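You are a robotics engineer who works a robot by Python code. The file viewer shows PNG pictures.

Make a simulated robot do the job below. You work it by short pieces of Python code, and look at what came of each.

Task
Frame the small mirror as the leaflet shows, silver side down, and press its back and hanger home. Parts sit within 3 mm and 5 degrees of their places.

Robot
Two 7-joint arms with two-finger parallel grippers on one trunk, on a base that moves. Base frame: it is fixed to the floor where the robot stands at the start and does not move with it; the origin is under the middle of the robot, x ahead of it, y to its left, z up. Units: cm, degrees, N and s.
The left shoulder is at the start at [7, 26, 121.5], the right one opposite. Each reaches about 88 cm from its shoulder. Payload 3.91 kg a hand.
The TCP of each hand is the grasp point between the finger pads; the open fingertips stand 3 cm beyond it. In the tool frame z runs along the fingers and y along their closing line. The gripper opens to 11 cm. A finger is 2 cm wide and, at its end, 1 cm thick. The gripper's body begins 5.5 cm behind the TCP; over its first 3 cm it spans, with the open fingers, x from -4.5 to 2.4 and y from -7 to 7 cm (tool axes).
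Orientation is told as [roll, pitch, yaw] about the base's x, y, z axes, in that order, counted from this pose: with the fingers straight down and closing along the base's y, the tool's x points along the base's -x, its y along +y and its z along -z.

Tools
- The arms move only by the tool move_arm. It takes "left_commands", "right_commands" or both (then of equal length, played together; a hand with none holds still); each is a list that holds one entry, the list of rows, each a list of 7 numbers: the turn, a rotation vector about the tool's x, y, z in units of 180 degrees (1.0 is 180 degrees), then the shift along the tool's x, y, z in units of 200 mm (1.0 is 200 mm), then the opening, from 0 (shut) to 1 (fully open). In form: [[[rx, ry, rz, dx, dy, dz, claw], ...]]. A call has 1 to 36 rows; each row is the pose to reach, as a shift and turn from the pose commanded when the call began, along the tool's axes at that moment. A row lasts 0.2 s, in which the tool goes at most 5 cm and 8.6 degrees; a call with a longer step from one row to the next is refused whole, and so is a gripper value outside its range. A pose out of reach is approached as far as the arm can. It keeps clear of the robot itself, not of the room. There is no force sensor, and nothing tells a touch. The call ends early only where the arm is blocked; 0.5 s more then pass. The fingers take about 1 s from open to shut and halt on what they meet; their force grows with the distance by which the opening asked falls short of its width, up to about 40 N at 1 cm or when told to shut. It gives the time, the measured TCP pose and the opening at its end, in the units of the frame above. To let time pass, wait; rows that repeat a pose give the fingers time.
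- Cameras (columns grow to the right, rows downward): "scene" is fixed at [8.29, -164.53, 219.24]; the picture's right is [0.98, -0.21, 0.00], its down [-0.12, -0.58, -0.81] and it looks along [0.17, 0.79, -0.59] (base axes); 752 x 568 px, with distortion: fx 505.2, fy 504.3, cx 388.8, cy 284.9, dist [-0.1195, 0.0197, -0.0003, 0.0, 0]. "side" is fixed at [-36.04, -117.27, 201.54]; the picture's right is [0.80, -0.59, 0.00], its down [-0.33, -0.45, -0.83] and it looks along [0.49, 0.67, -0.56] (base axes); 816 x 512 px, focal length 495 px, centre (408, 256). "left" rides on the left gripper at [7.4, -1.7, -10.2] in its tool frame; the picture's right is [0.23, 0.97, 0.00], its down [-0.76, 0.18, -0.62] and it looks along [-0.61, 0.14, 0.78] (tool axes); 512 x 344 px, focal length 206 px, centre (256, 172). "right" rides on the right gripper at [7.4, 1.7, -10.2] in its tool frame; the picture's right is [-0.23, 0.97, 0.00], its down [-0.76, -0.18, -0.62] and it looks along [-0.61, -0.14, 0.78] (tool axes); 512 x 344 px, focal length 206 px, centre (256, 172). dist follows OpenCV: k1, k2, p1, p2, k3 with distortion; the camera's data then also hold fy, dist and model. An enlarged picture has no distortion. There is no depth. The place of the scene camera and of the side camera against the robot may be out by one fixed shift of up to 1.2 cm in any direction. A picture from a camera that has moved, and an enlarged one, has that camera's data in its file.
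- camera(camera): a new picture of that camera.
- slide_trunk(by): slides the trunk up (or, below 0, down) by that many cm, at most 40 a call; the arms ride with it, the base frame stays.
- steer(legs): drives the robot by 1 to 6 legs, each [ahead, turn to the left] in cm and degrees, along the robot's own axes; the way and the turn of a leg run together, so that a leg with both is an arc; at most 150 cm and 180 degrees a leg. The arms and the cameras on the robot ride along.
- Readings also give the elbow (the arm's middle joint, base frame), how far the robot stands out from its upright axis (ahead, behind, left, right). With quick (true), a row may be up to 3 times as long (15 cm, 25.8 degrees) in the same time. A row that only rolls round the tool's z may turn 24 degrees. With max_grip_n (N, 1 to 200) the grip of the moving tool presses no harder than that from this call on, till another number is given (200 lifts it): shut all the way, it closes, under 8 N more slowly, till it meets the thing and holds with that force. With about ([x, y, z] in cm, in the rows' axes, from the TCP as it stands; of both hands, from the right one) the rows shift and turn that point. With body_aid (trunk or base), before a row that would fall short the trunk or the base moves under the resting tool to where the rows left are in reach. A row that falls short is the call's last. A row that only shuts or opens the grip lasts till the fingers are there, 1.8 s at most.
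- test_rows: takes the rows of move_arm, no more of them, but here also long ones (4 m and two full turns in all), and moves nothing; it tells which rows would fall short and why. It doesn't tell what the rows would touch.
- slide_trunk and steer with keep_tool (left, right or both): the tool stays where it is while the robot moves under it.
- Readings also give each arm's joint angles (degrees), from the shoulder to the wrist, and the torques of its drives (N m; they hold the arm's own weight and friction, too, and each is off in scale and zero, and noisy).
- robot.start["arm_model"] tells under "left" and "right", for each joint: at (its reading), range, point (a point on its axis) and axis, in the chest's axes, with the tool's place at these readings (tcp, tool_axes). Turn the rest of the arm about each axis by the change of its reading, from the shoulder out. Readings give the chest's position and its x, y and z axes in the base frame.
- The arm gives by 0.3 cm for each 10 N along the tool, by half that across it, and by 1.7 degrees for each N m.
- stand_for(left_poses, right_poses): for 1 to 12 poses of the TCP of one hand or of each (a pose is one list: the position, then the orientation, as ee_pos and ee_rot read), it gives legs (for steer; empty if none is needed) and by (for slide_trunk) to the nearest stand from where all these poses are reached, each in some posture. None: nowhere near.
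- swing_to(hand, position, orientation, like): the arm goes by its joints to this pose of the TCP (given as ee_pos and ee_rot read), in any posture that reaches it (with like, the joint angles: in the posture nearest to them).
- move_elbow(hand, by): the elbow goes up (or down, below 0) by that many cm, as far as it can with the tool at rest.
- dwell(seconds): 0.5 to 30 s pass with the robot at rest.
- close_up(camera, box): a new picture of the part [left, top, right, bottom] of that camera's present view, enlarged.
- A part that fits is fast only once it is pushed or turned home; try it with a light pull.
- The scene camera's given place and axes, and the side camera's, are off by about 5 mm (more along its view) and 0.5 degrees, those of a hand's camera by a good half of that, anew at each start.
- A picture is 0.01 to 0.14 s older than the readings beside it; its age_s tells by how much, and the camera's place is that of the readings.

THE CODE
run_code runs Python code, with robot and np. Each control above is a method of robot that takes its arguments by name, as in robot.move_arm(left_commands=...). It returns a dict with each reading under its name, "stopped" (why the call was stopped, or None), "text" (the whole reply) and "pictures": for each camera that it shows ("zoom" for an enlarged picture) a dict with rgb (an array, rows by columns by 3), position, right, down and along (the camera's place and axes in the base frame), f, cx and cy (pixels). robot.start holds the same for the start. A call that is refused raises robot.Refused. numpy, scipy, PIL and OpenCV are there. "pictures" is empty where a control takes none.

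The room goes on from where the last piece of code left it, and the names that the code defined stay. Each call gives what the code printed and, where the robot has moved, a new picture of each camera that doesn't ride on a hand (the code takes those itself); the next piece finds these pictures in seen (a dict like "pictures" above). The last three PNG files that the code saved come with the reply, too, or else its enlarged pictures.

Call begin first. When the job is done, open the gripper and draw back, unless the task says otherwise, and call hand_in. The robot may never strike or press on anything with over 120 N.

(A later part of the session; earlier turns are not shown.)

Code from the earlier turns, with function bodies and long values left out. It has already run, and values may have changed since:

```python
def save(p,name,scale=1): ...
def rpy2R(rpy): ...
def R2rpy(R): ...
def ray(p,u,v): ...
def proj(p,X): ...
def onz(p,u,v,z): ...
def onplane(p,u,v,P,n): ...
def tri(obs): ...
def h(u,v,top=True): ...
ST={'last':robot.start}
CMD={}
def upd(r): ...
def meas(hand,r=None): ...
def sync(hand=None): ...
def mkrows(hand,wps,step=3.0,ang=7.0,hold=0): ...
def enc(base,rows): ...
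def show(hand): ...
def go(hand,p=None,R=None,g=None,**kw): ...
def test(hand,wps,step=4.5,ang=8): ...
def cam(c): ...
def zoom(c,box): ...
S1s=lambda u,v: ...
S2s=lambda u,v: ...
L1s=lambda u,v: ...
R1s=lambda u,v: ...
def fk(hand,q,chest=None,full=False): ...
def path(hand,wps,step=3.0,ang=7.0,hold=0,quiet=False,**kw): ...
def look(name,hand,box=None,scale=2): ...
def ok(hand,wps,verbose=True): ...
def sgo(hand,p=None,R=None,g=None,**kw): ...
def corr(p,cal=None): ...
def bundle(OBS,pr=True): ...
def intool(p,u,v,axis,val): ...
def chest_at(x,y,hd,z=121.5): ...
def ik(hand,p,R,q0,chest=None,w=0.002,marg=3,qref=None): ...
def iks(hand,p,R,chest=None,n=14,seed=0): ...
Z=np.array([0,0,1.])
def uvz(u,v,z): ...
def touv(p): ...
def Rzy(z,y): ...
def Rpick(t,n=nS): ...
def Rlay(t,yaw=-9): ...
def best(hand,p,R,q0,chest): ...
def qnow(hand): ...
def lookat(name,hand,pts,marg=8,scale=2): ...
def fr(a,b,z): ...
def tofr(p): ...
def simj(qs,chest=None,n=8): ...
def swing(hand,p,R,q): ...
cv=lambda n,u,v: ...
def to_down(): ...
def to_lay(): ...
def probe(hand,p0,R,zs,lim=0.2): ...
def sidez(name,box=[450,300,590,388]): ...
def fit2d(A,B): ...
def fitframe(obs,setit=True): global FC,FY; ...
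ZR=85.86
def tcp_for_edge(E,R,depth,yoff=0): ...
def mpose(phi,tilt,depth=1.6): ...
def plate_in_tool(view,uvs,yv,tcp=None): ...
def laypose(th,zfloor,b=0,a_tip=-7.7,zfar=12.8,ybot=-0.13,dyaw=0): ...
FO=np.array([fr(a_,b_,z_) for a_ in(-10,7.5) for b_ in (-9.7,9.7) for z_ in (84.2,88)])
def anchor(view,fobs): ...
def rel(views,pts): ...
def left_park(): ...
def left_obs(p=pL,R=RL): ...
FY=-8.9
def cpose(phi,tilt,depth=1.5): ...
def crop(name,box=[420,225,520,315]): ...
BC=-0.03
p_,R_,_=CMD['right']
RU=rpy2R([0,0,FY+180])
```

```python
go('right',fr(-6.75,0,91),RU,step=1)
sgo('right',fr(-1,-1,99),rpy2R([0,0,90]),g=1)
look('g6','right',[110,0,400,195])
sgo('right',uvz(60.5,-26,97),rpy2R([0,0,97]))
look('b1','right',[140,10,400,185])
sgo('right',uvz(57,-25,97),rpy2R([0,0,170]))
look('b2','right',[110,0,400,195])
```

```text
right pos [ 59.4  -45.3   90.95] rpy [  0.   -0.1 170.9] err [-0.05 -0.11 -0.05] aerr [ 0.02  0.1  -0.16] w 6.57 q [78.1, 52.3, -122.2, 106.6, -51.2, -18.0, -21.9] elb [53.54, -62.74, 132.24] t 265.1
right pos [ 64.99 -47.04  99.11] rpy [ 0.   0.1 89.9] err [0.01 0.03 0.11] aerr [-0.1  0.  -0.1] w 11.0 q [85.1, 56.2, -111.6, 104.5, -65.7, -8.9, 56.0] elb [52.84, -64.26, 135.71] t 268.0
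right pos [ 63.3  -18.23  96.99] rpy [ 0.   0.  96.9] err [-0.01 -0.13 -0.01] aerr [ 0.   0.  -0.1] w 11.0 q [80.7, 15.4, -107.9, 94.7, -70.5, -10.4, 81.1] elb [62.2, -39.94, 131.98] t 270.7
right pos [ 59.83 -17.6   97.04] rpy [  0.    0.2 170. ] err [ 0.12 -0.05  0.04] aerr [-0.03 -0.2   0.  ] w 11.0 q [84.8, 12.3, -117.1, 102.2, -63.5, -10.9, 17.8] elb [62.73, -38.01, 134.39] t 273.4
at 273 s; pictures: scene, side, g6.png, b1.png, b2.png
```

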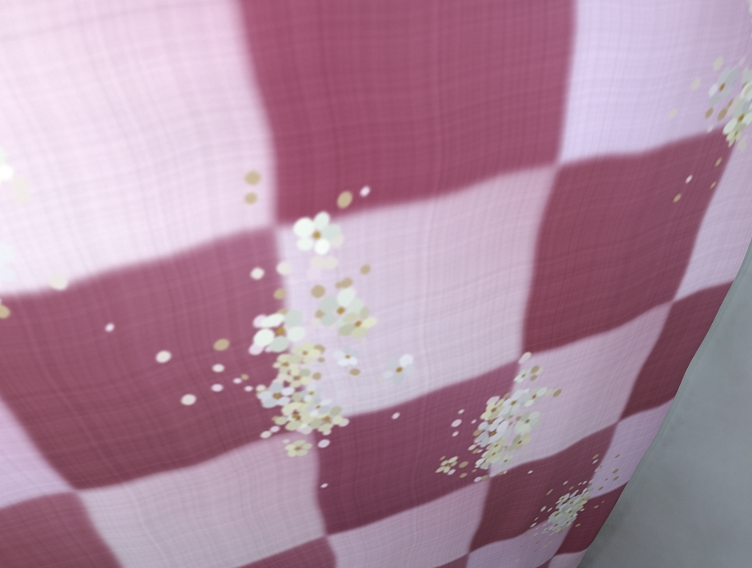

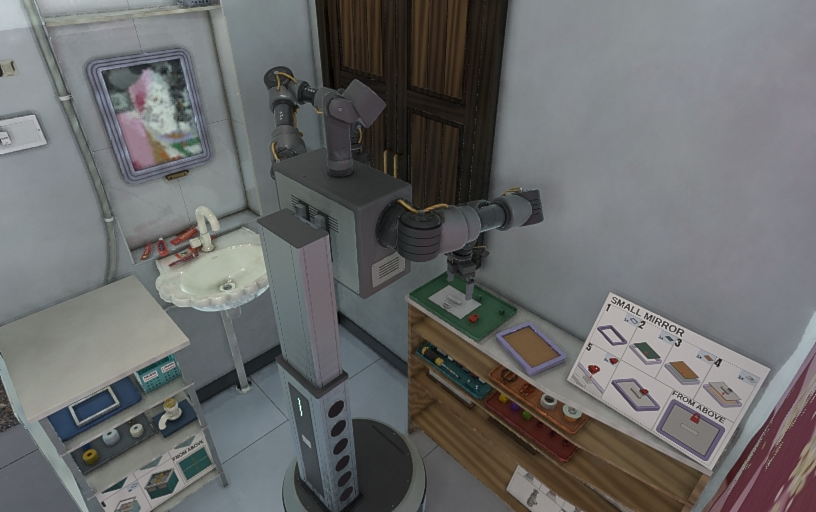

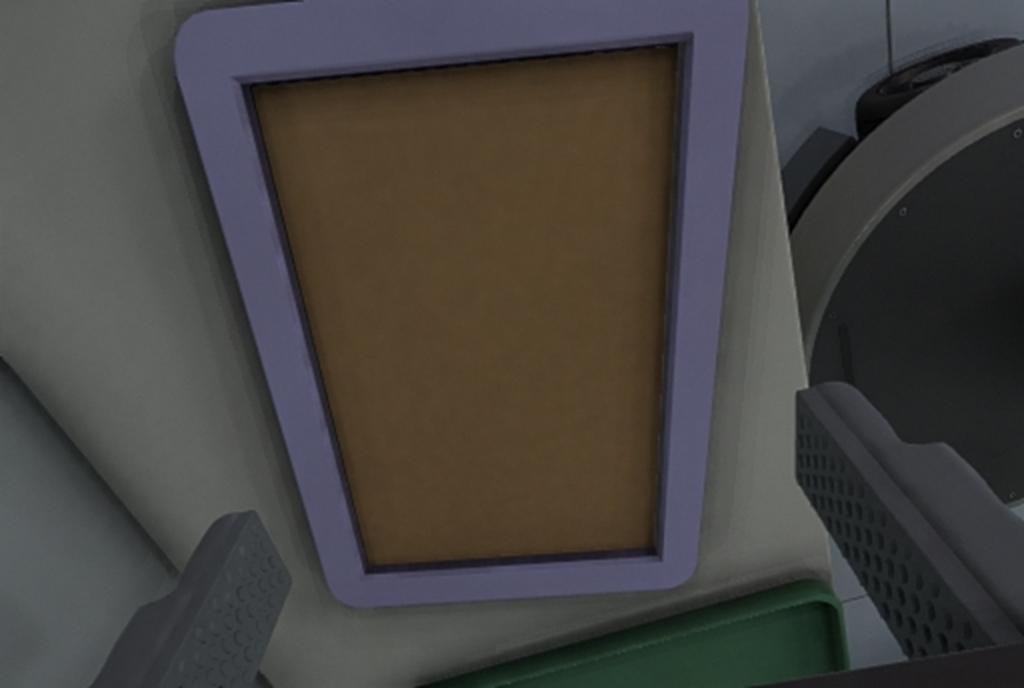

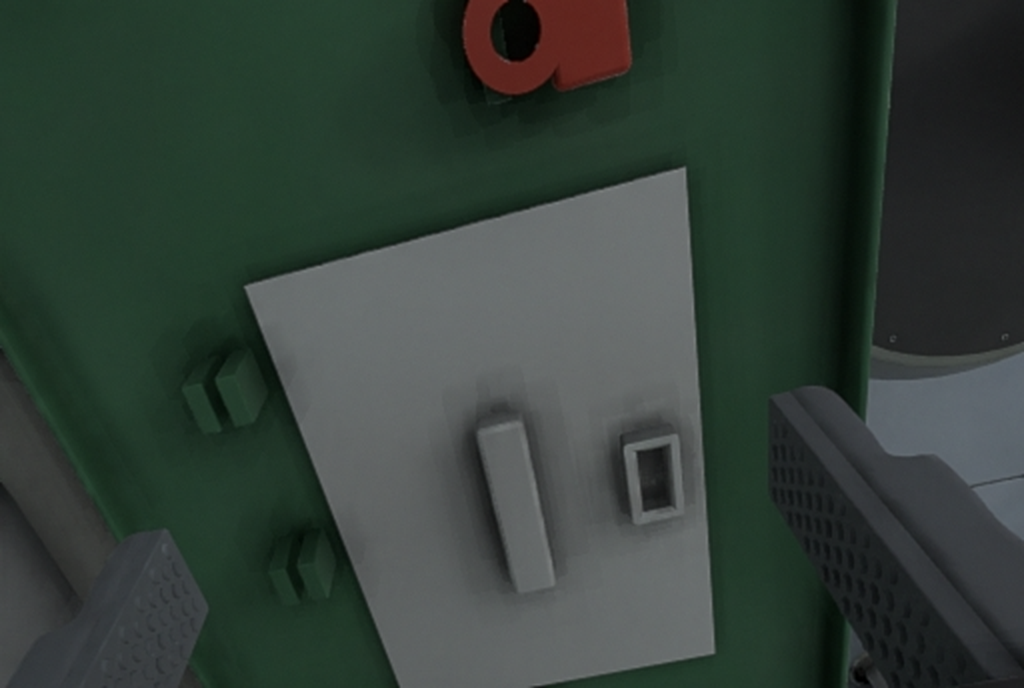

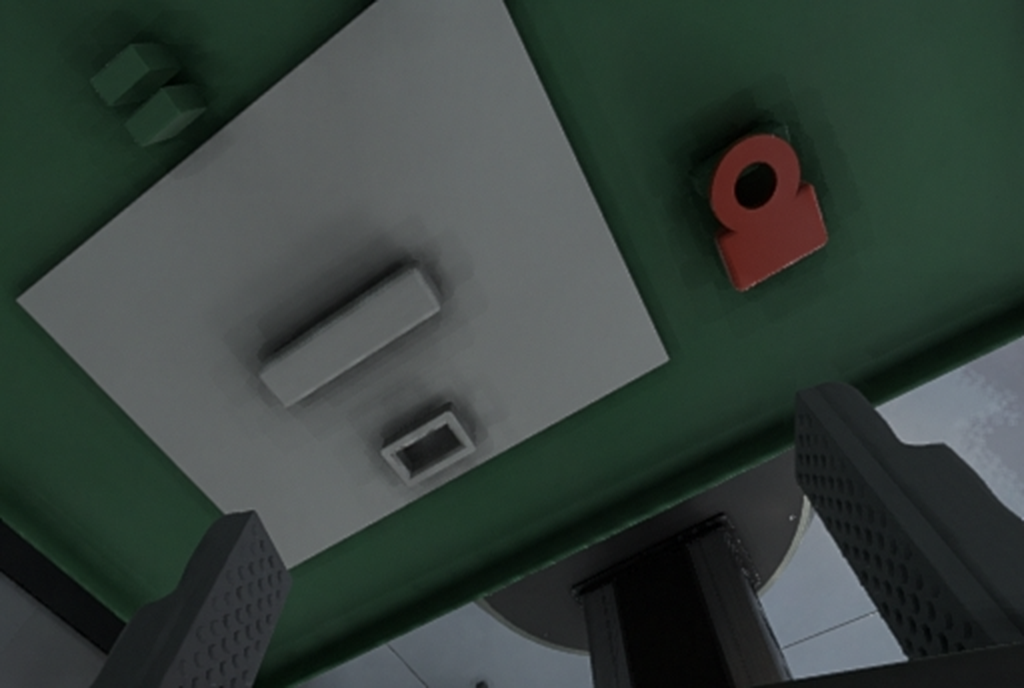

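```python
T={}
for n,(u1,u2) in {'ribFR':((478,428),(415,267)),'ribNR':((522,420),(440,306)),'ribNL':((555,586),(286,407)),'ribFL':((518,593),(260,375)),
 'sFR':((624,447),(450,411)),'sNR':((679,432),(476,449)),'sNL':((683,514),(410,487)),'sFL':((635,525),(381,452)),'pNR':((686,168),(669,360)),'hole':((516,31),(756,185)),'hNL':((632,68),(740,292)),'hFL':((557,90),(715,238))}.items():
    X,e=tri([cv('b1',*u1),cv('b2',*u2)]); T[n]=touv(X); print(n,T[n],e)
BCn={'FR':(5.8,-8),'NR':(-5.8,-8),'NL':(-5.8,8),'FL':(5.8,8)}
ob=[('b1','FR',(245,288)),('b1','NR',(686,168)),('b1','NL',(714,654)),('b2','FL',(17,299)),('b2','NR',(669,360))]
for zz in (84.7,84.8):
    X=[onz(*cv(v,*uv),zz) for v,c,uv in ob]; print([touv(x) for x in X])
    t,th,res=fit2d([BCn[c] for v,c,uv in ob],[x[:2] for x in X]); print(t,th,touv(np.array([*t,0])),res)
fitframe([('g6','FR',(233,78)),('g6','NR',(694,33)),('g6','NL',(663,561)),('g6','FL',(364,576))],False)
fitframe([('p7','NL',(149,504)),('p7','NR',(939,333))],False)
```

```text
ribFR [ 60.55 -23.81  85.7 ] [0.05 0.05]
ribNR [ 59.33 -23.81  85.77] [0.01 0.01]
ribNL [ 59.34 -18.14  85.99] [0.04 0.04]
ribFL [ 60.52 -18.22  86.1 ] [0.06 0.06]
sFR [ 56.64 -22.37  85.93] [0.04 0.04]
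sNR [ 55.03 -22.27  85.58] [0.04 0.04]
sNL [ 55.17 -19.81  86.01] [0.06 0.06]
sFL [ 56.59 -19.66  85.81] [0.05 0.05]
pNR [ 54.29 -28.82  85.09] [0.03 0.03]
hole [ 57.83 -32.44  86.48] [0.02 0.02]
hNL [ 55.55 -31.23  86.35] [0.03 0.03]
hFL [ 57.12 -31.18  86.1 ] [0.05 0.05]
[array([ 65.79, -28.73,  84.7 ]), array([ 54.23, -28.76,  84.7 ]), array([ 54.29, -12.91,  84.7 ]), array([ 65.69, -12.88,  84.7 ]), array([ 54.11, -28.8 ,  84.7 ])]
[ 62.14 -13.03] 7.298104978475715 [ 59.98 -20.82   0.  ] [[-0.01  0.09]
 [ 0.04  0.06]
 [ 0.12 -0.08]
 [-0.08 -0.07]
 [-0.07  0.01]]
[array([ 65.76, -28.75,  84.8 ]), array([ 54.25, -28.78,  84.8 ]), array([ 54.31, -13.  ,  84.8 ]), array([ 65.68, -12.95,  84.8 ]), array([ 54.15, -28.8 ,  84.8 ])]
[ 62.15 -13.06] 7.296227387377172 [ 59.99 -20.86   0.  ] [[-0.05  0.1 ]
 [ 0.05  0.08]
 [ 0.14 -0.13]
 [-0.1  -0.11]
 [-0.05  0.05]]
frame [ 66.13 -46.32] -9.06 res  [0.07 0.08 0.06 0.19]
frame [ 65.89 -46.26] -9.09 res  [0.02 0.02]
at 273 s; pictures: none, as the robot has not moved
```

```python
RBk=rpy2R([0,0,97.3]); pBk=uvz(59.96,-20.88,87.95)
sgo('right',pBk+5*Z,RBk,g=3.0/11)
sgo('right',pBk,RBk,step=0.7)
look('b3','right',[110,0,400,195])
go('right',g=0,hold=5,max_grip_n=30)
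go('right',pBk+1.0*Z,step=0.25)
look('b4','right',[60,0,440,255])
sidez('S27',[415,260,535,340])
```

```text
right pos [ 62.08 -13.    92.93] rpy [ 0.1 -0.3 97.3] err [-0.05  0.09 -0.02] aerr [0.28 0.14 0.  ] w 4.26 q [74.3, 7.6, -106.9, 84.3, -69.3, -13.4, 78.3] elb [61.51, -34.79, 127.96] t 276.3
right pos [ 62.07 -13.11  87.74] rpy [ 0.2  0.  97.3] err [-0.06 -0.02 -0.21] aerr [-0.03  0.2  -0.  ] w 3.01 q [70.1, 5.7, -110.6, 76.7, -63.5, -14.1, 73.0] elb [60.05, -33.76, 125.1] t 278.4
right pos [ 62.15 -13.06  87.81] rpy [ 0.1  0.  97.3] err [ 0.02  0.03 -0.14] aerr [-0.01  0.1  -0.  ] w 1.28 q [70.1, 5.6, -110.5, 76.7, -63.6, -14.1, 73.0] elb [59.69, -33.83, 125.12] t 280.6
right pos [ 62.06 -13.01  88.96] rpy [ 0.  -0.1 97.3] err [-0.07  0.08  0.01] aerr [ 0.1   0.01 -0.  ] w 1.28 q [71.0, 6.1, -109.9, 78.6, -64.8, -14.4, 74.3] elb [60.0, -34.23, 125.56] t 281.7
at 282 s; pictures: scene, side, b3.png, b4.png, S27.png
```

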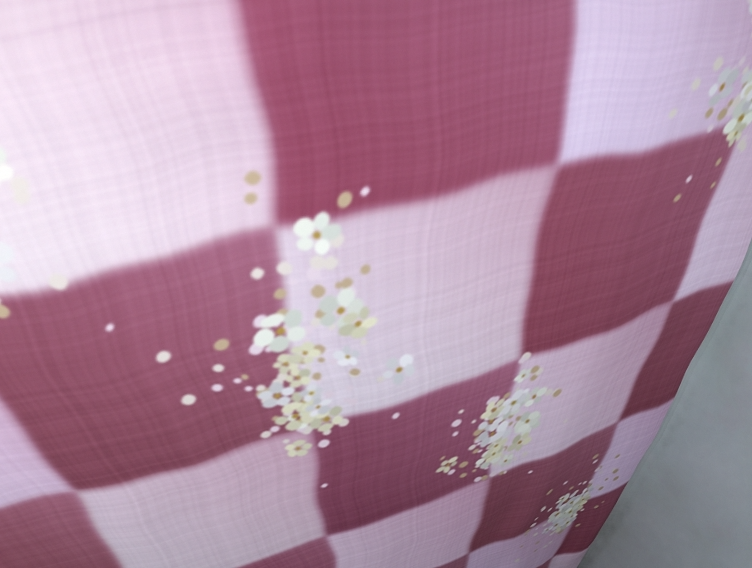

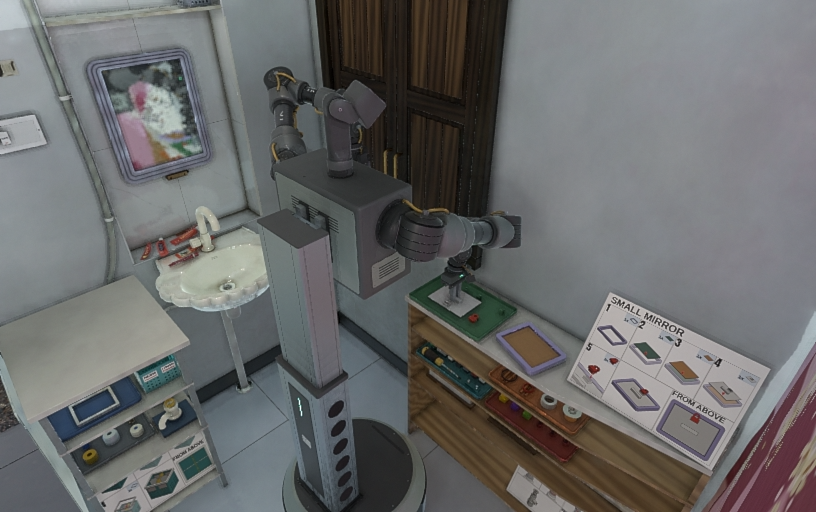

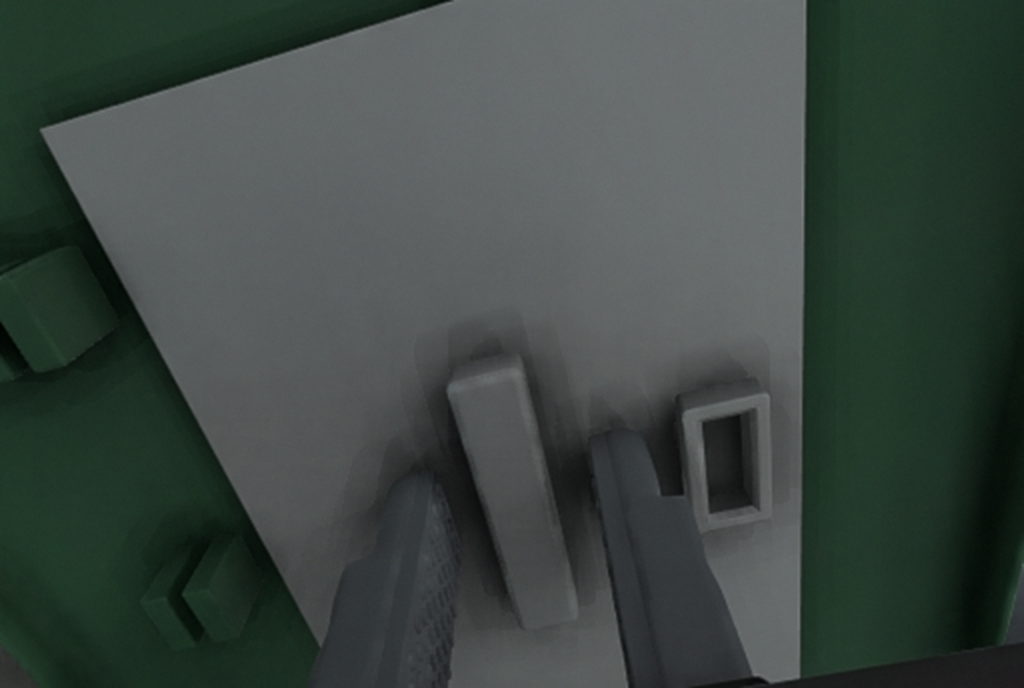

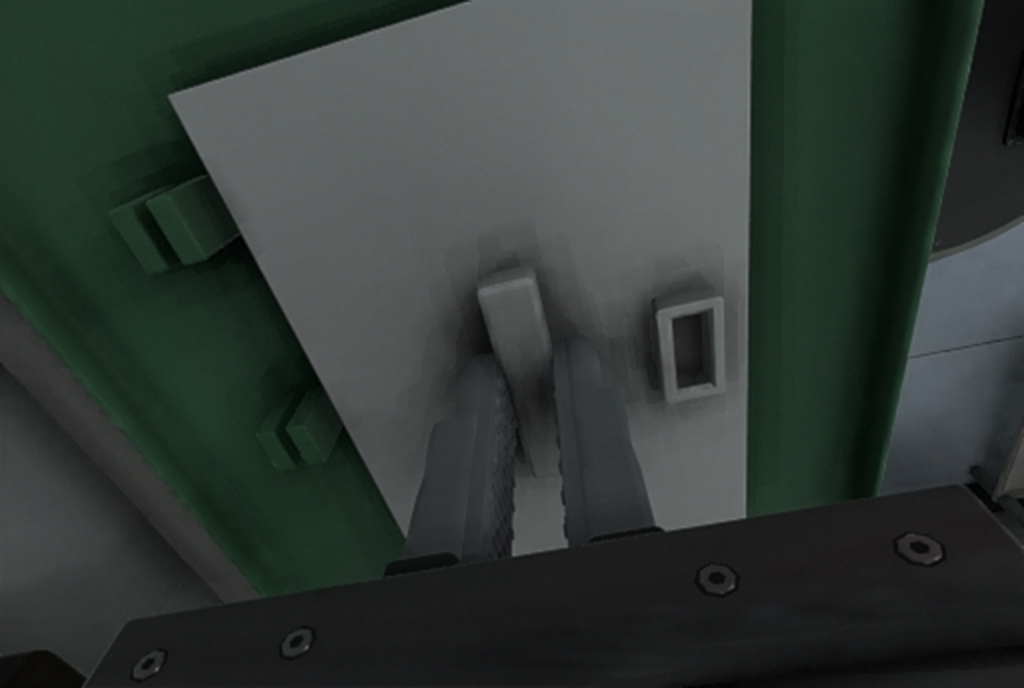

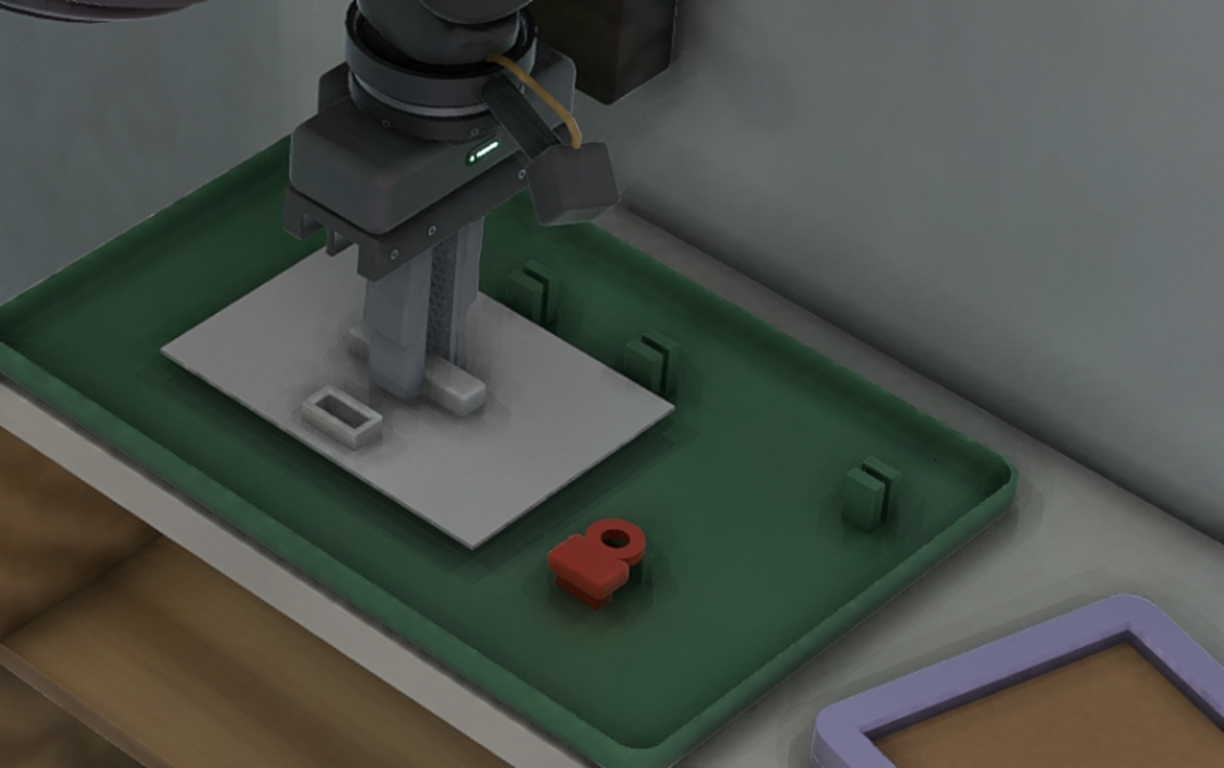

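```python
FC=np.array([66.08,-46.27,0]); FY=-8.98
RP=rpy2R([0,0,FY+270])
go('right',pBk+4*Z,step=0.6,quiet=True)
sgo('right',uvz(58,-32,97),RBk,step=2)
sgo('right',uvz(58,-48,97),rpy2R([0,0,180]),step=2,ang=5)
sgo('right',fr(0,0,95),RP,step=2,ang=5)
sgo('right',fr(0,0,89.8),RP,step=0.8)
look('b5','right',[60,0,440,255])
sidez('S28',[480,310,580,385])
print(ok('left',[([52,0,122],rpy2R([0,-10,-70]),None),([54,-18,104],rpy2R([0,-38,-68]),None)]))
```

```text
right pos [ 61.58 -24.34  97.02] rpy [ 0.  -0.1 97.3] err [-0.02  0.03  0.02] aerr [ 0.1   0.01 -0.  ] w 1.28 q [79.4, 25.2, -107.1, 104.9, -71.2, -14.8, 80.4] elb [61.36, -46.35, 131.61] t 285.1
right pos [ 63.67 -40.18  97.01] rpy [  0.1   0.1 180. ] err [0.04 0.06 0.01] aerr [-0.1 -0.1 -0. ] w 1.28 q [86.8, 45.6, -120.0, 107.3, -59.6, -11.4, -21.7] elb [56.78, -59.12, 135.81] t 289.0
right pos [ 66.2  -46.32  94.93] rpy [ -0.2   0.  -99. ] err [ 0.12 -0.05 -0.07] aerr [ 0.03  0.2  -0.02] w 1.28 q [86.3, 50.3, -123.0, 98.1, -54.7, -6.9, -115.7] elb [55.14, -61.64, 135.52] t 292.7
right pos [ 66.06 -46.29  89.82] rpy [ -0.2  -0.1 -99.1] err [-0.02 -0.02  0.02] aerr [-0.07  0.21 -0.12] w 1.28 q [79.3, 47.6, -123.3, 91.5, -49.0, -8.0, -118.8] elb [55.42, -60.32, 131.88] t 294.6
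True
at 295 s; pictures: scene, side, b5.png, S28.png
```

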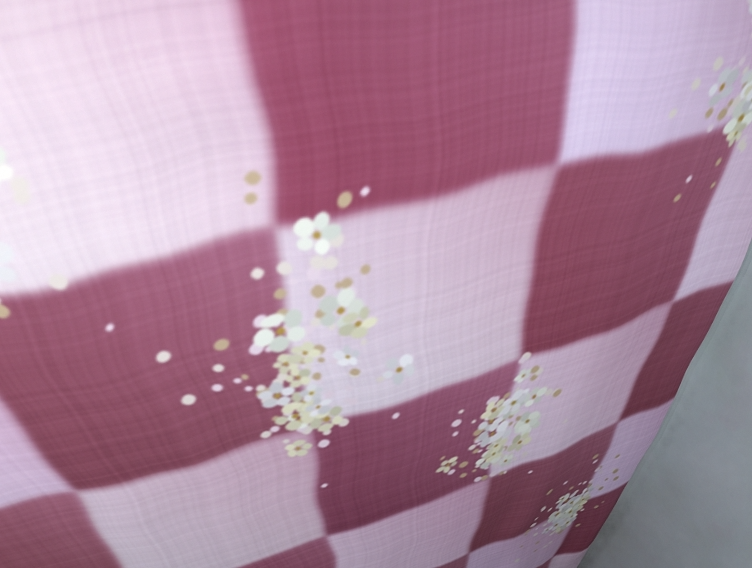

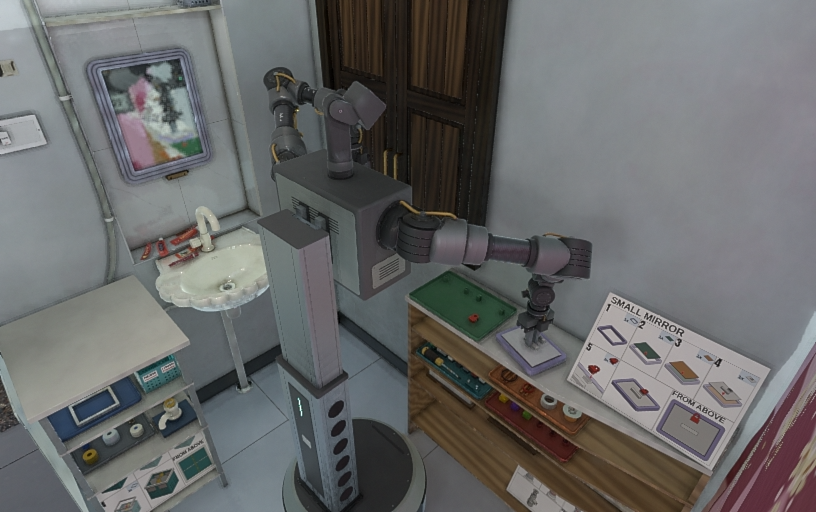

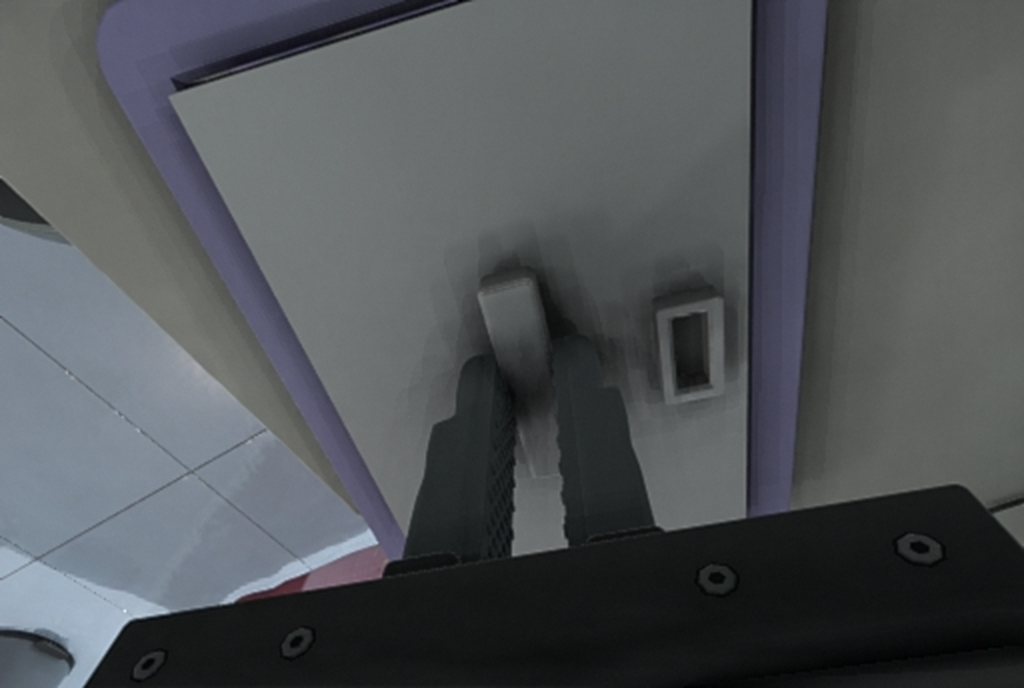

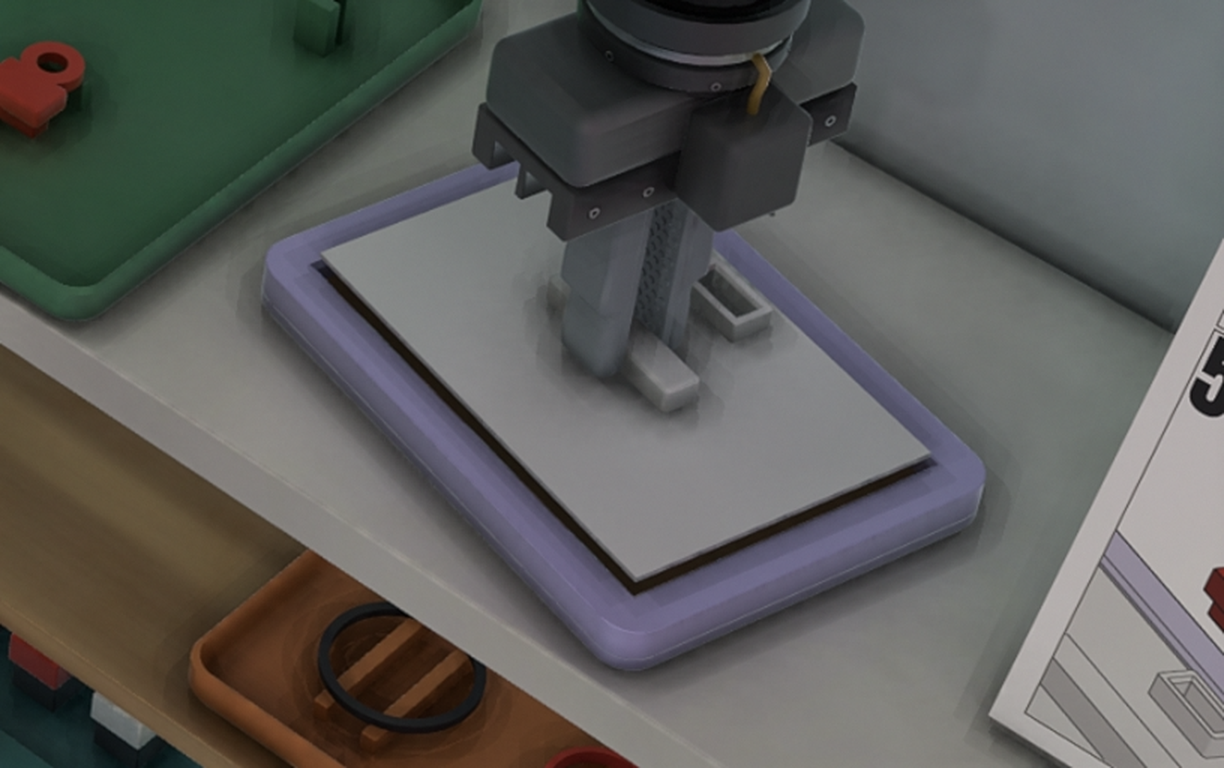

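```python
go('right',fr(0,0,89.4),RP,step=0.2)
path('left',[([52,0,122],rpy2R([0,-10,-70]),None),([54,-18,104],rpy2R([0,-38,-68]),None)])
FO2=np.array([fr(a_,b_,z_) for a_ in(-7.5,7.5) for b_ in (-9.7,9.7) for z_ in (84.2,86.5)])
lookat('L6','left',FO2,marg=3)
look('b6','right',[100,0,400,200])
sidez('S29',[490,315,575,380])
```

```text
right pos [ 66.15 -46.43  89.49] rpy [ -0.2  -0.1 -99.1] err [ 0.07 -0.16  0.09] aerr [-0.07  0.21 -0.12] w 1.28 q [78.8, 47.3, -123.3, 90.8, -48.6, -7.9, -119.1] elb [55.69, -60.06, 131.97] t 295.3
left pos [ 53.96 -18.09 104.16] rpy [ -0.2 -37.8 -67.6] err [-0.04 -0.09  0.16] aerr [0.13 0.22 0.28] w 11.01 q [81.9, 5.3, -111.7, 112.9, -33.7, -30.5, 104.0] elb [53.91, 19.32, 132.46] t 299.2
at 299 s; pictures: scene, side, L6.png, b6.png, S29.png
```

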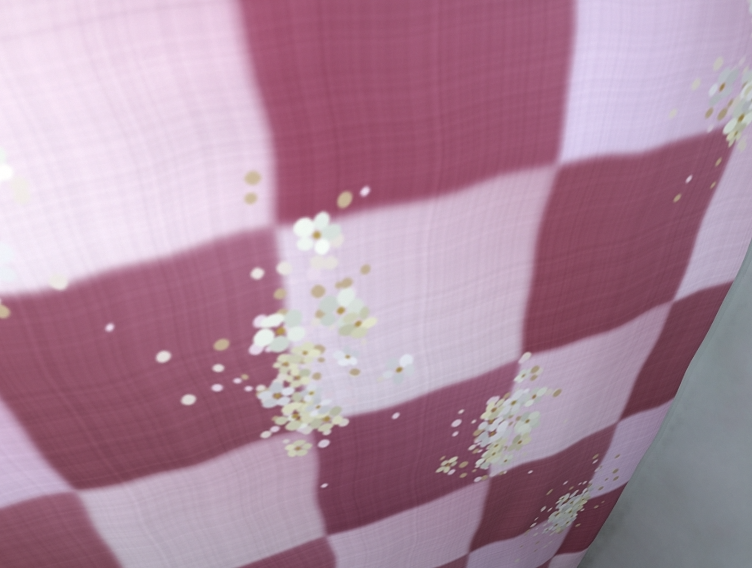

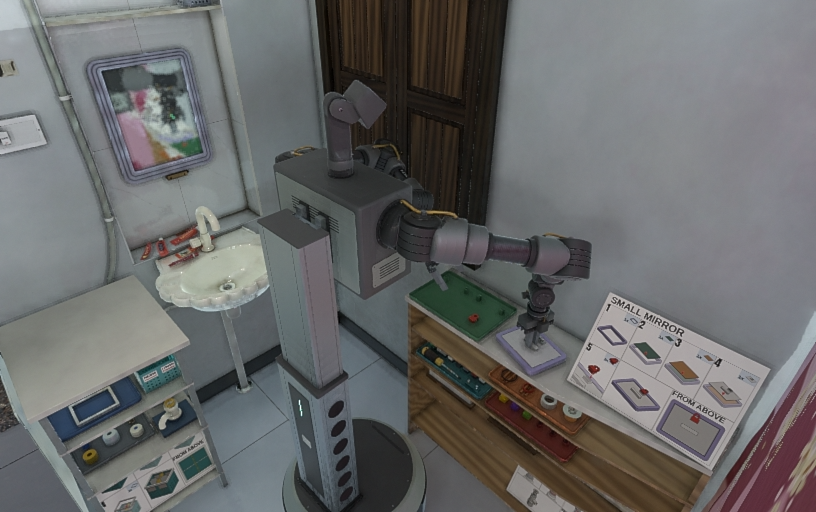

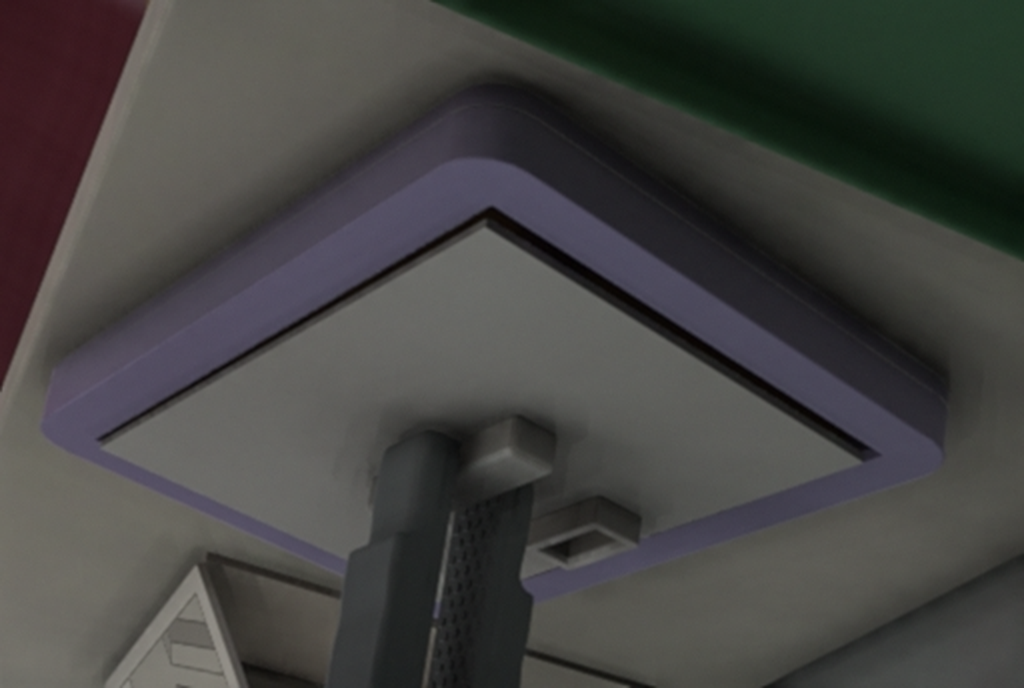

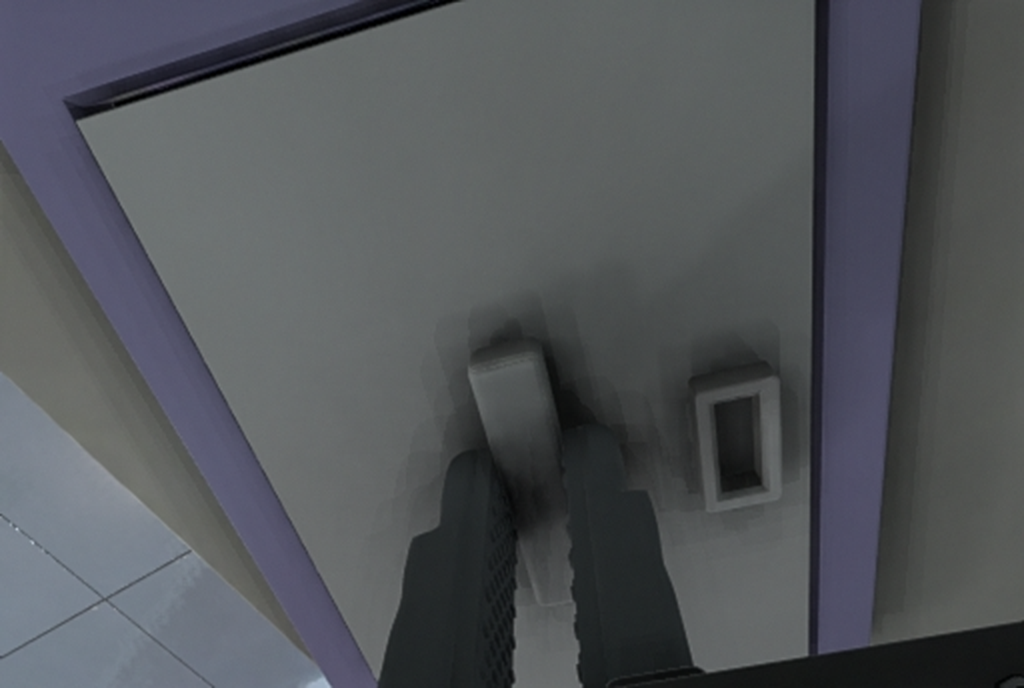

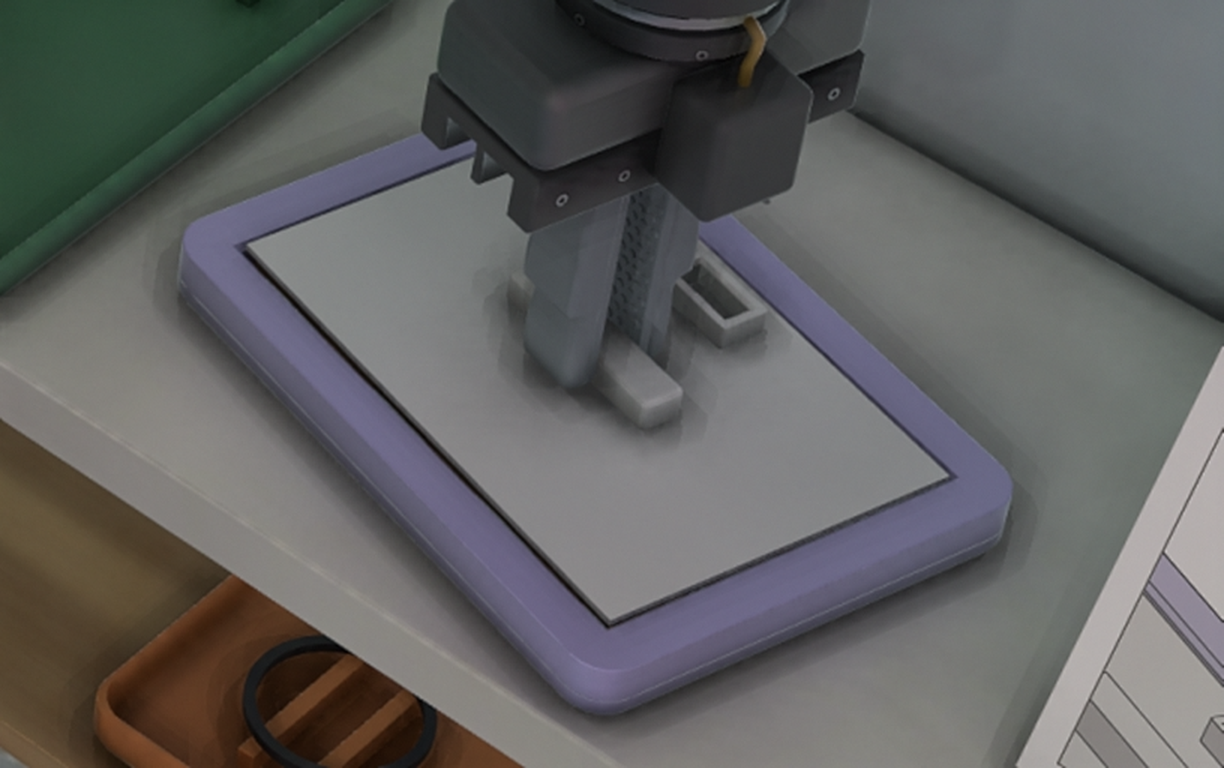

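```python
o=rel({'L6':{'NL':(492,205),'FL':(882,456),'NR':(95,440)},'S29':{'NL':(232,248),'FR':(959,477),'NR':(608,629)}},
 {'NL':{'L6':(487,224),'S29':(246,244)},'NR':{'L6':(103,446),'S29':(610,620)}})
pa,s=anchor('L6',{'NL':(492,205),'FL':(882,456),'NR':(95,440)}); print('FL',tofr(onz(pa,863/s,462/s,86.08)))
pa,s=anchor('S29',{'NL':(232,248),'FR':(959,477),'NR':(608,629)}); print('FR',tofr(onz(pa,949/s,475/s,86.08)))
print('hand: frame NL',tofr(onz(*cv('b6',62,100),ZR)),'plate NL',tofr(onz(*cv('b6',77,121),86.08)))
print('far edge plate',tofr(onz(*cv('b6',814,10),86.08)),tofr(onz(*cv('b6',809,640),86.08)),'rim',tofr(onz(*cv('b6',831,10),ZR)),tofr(onz(*cv('b6',818,640),ZR)))
```

```text
L6 anchor [ 0.16  0.22  0.07  0.18  0.01 -0.21] res [ 0.01  0.   -0.02 -0.01  0.02 -0.  ]
S29 anchor [ 0.01  0.02  0.09  0.09  0.1  -0.15] res [ 0.07  0.01 -0.06 -0.02 -0.01  0.01]
NL [-5.83  7.89 86.13] [0.04 0.04]
NR [-5.81 -8.   86.  ] [0. 0.]
L6 anchor [ 0.16  0.22  0.07  0.18  0.01 -0.21] res [ 0.01  0.   -0.02 -0.01  0.02 -0.  ]
FL [ 5.67  7.87 86.08]
S29 anchor [ 0.01  0.02  0.09  0.09  0.1  -0.15] res [ 0.07  0.01 -0.06 -0.02 -0.01  0.01]
FR [ 5.64 -8.15 86.08]
hand: frame NL [-5.97  8.09 85.86] plate NL [-5.79  7.77 86.08]
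far edge plate [ 5.78  6.41 86.08] [ 5.72 -6.65 86.08] rim [ 6.1   6.34 85.86] [ 6.02 -6.92 85.86]
at 299 s; pictures: none, as the robot has not moved
```

```python
OA,OB=0.06,0.12
go('right',fr(OA,OB,89.4),RP,quiet=True)
def descend(p0,R,zs,lim):
    for z in zs:
        r=go('right',[p0[0],p0[1],z],R,quiet=True,hold=1)
        m=meas('right')[0]; e=m[2]-z
        print(round(z,2),tofr(m),'dz',round(e,2),r['right_ee_rot'],r['right_joint torques'],r['right_grip_width'])
        if e>lim: break
descend(fr(OA,OB,0),RP,np.arange(89.25,88.3,-0.15),0.35)
lookat('L7','left',FO2,marg=3)
look('b7','right',[100,0,400,200])
sidez('S30',[490,315,575,380])
```

```text
89.25 [ 0.05  0.1  89.33] dz 0.08 [-0.2, 0.0, -99.1] [16.95, 2.96, 7.33, -0.1, 0.0, -0.12, 0.05] 1.28
89.1 [ 0.11 -0.   88.94] dz -0.16 [-0.3, 0.1, -99.2] [17.35, 1.95, 7.16, -0.89, 0.0, 0.25, -0.11] 1.28
88.95 [ 0.22  0.09 88.9 ] dz -0.05 [-0.2, 0.1, -99.1] [17.6, 2.93, 7.01, -0.55, 0.01, 0.19, -0.04] 1.28
88.8 [ 0.07  0.09 88.87] dz 0.07 [0.0, -0.1, -99.2] [16.6, 2.93, 6.24, -0.74, 0.11, 0.25, -0.03] 1.28
88.65 [ 0.06  0.1  88.87] dz 0.22 [0.0, -0.1, -99.2] [15.58, 1.61, 6.58, -0.84, 0.3, 0.24, -0.14] 1.28
88.5 [ 0.06  0.1  88.87] dz 0.37 [0.0, -0.1, -99.2] [15.26, 2.07, 5.84, 0.19, 0.48, 0.04, 0.01] 1.28
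at 303 s; pictures: scene, side, L7.png, b7.png, S30.png
```

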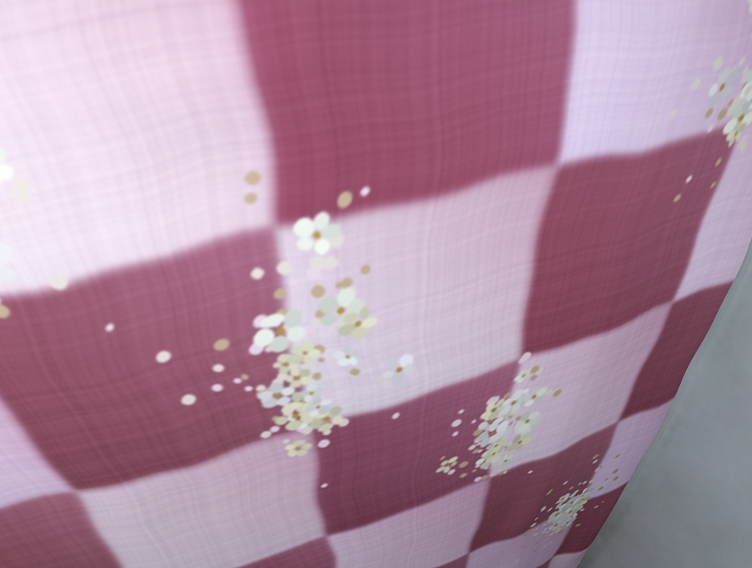

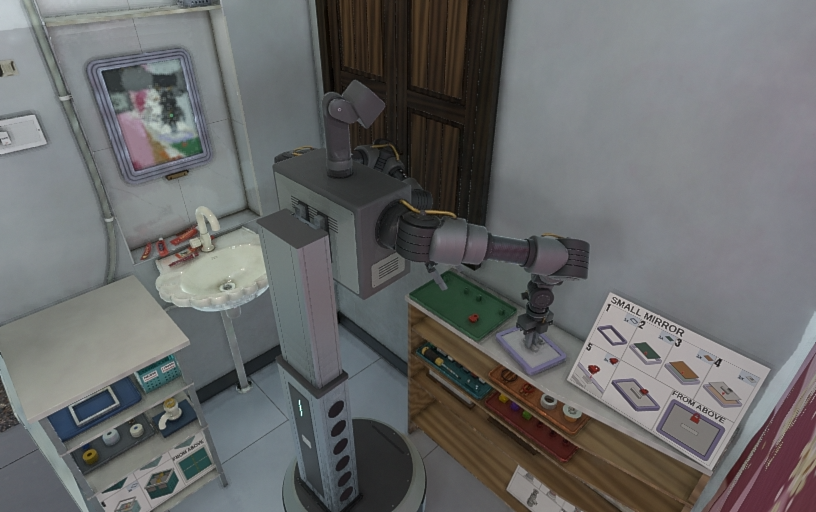

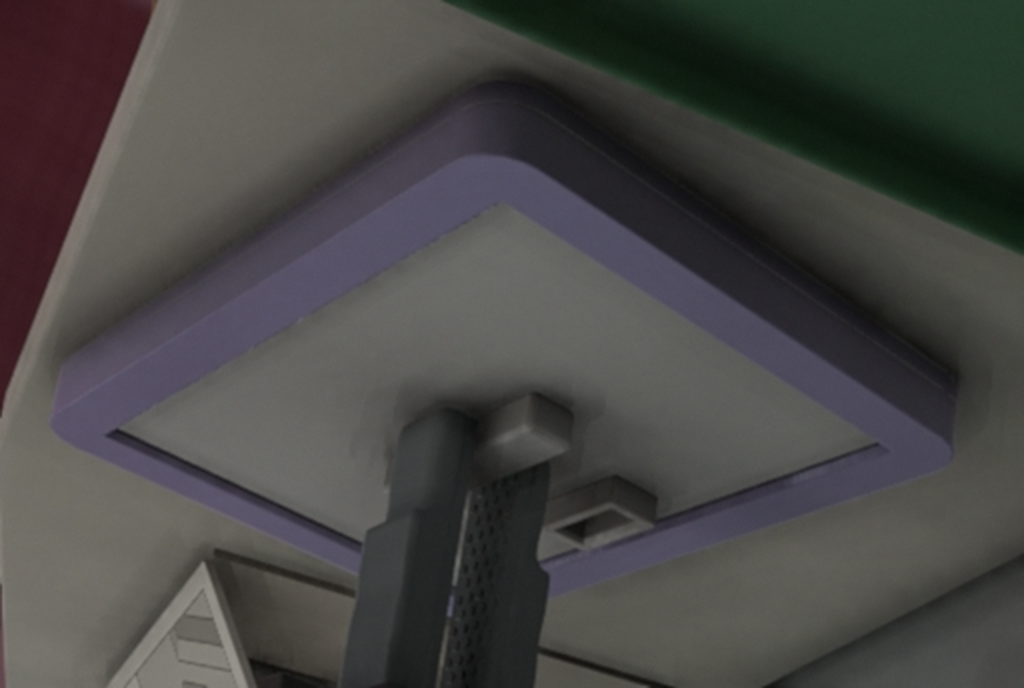

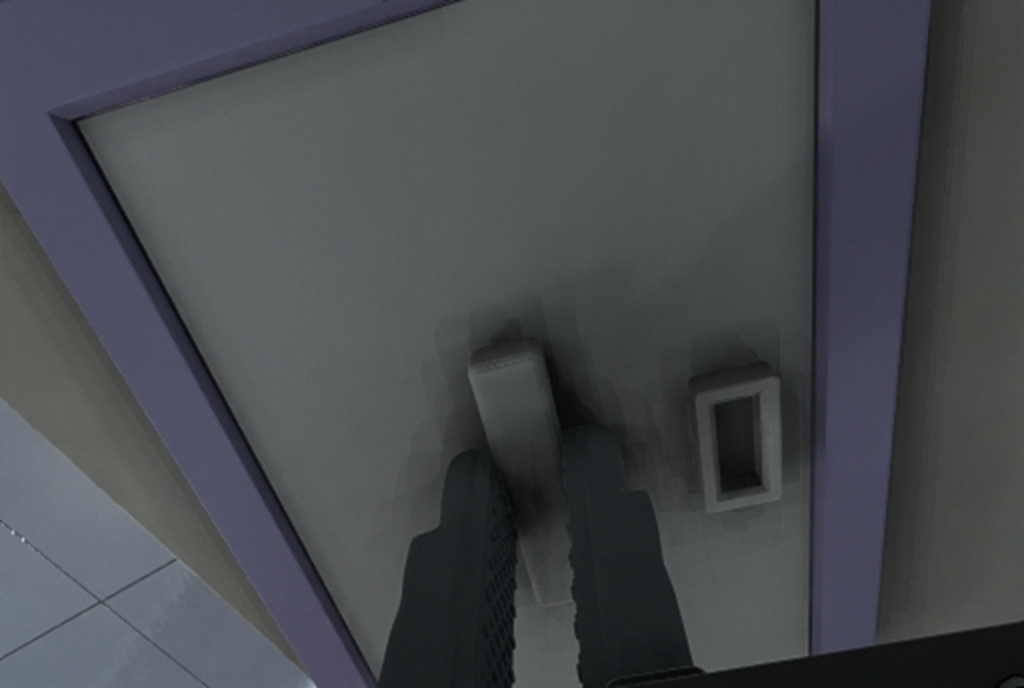

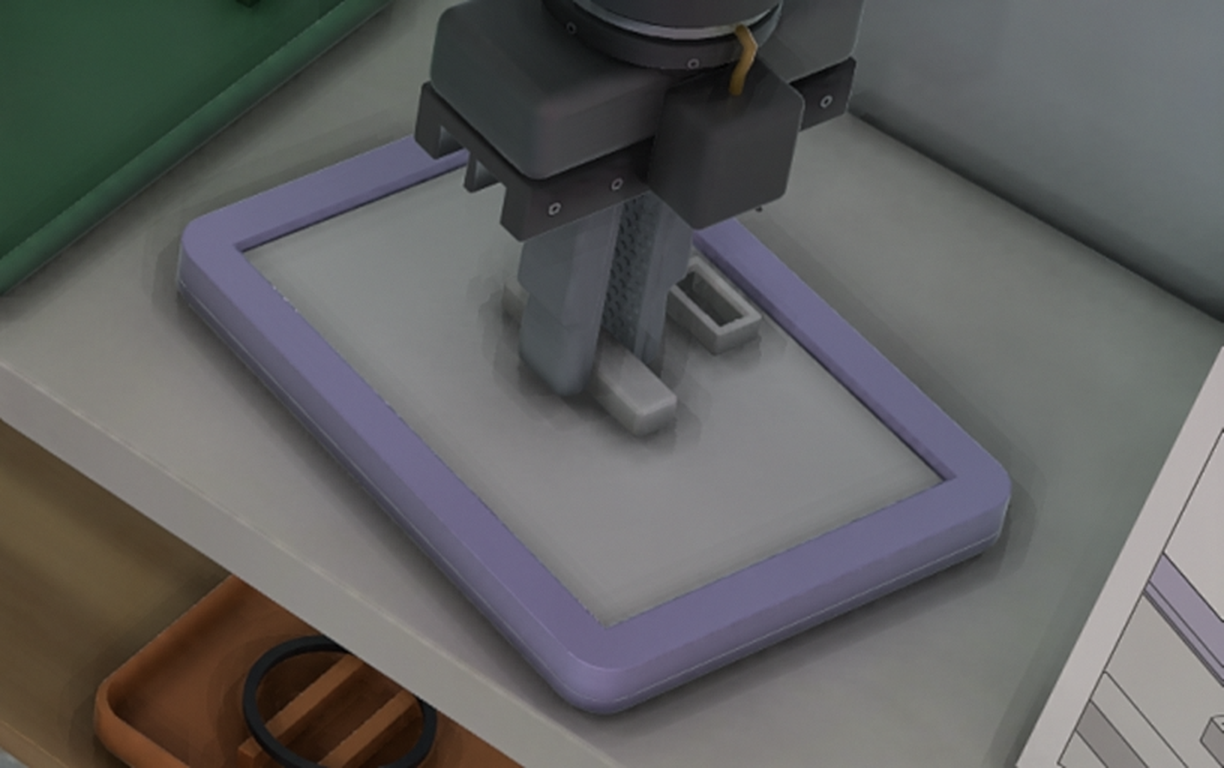

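```python
descend(fr(OA,OB,0),RP,np.arange(88.35,87.7,-0.15),1.0)
look('b8','right',[100,0,400,200])
sidez('S31',[490,315,575,380])
```

```text
88.35 [ 0.06  0.1  88.87] dz 0.52 [0.0, -0.1, -99.2] [12.7, 1.98, 4.82, 0.9, 0.57, 0.55, 0.03] 1.28
88.2 [ 0.06  0.1  88.87] dz 0.67 [0.0, -0.1, -99.2] [11.11, 0.37, 4.02, -0.05, 0.81, 0.77, -0.02] 1.28
88.05 [ 0.05  0.11 88.87] dz 0.82 [0.0, -0.1, -99.2] [9.54, -0.55, 3.76, 0.27, 1.02, 0.78, -0.03] 1.28
87.9 [ 0.05  0.11 88.87] dz 0.97 [0.1, -0.1, -99.2] [8.65, -0.81, 3.28, -0.25, 1.19, 0.76, -0.02] 1.28
87.75 [ 0.06  0.11 88.86] dz 1.11 [0.1, -0.1, -99.2] [9.62, 0.51, 2.57, -0.59, 1.77, 0.12, -0.04] 1.28
at 306 s; pictures: scene, side, b8.png, S31.png
```

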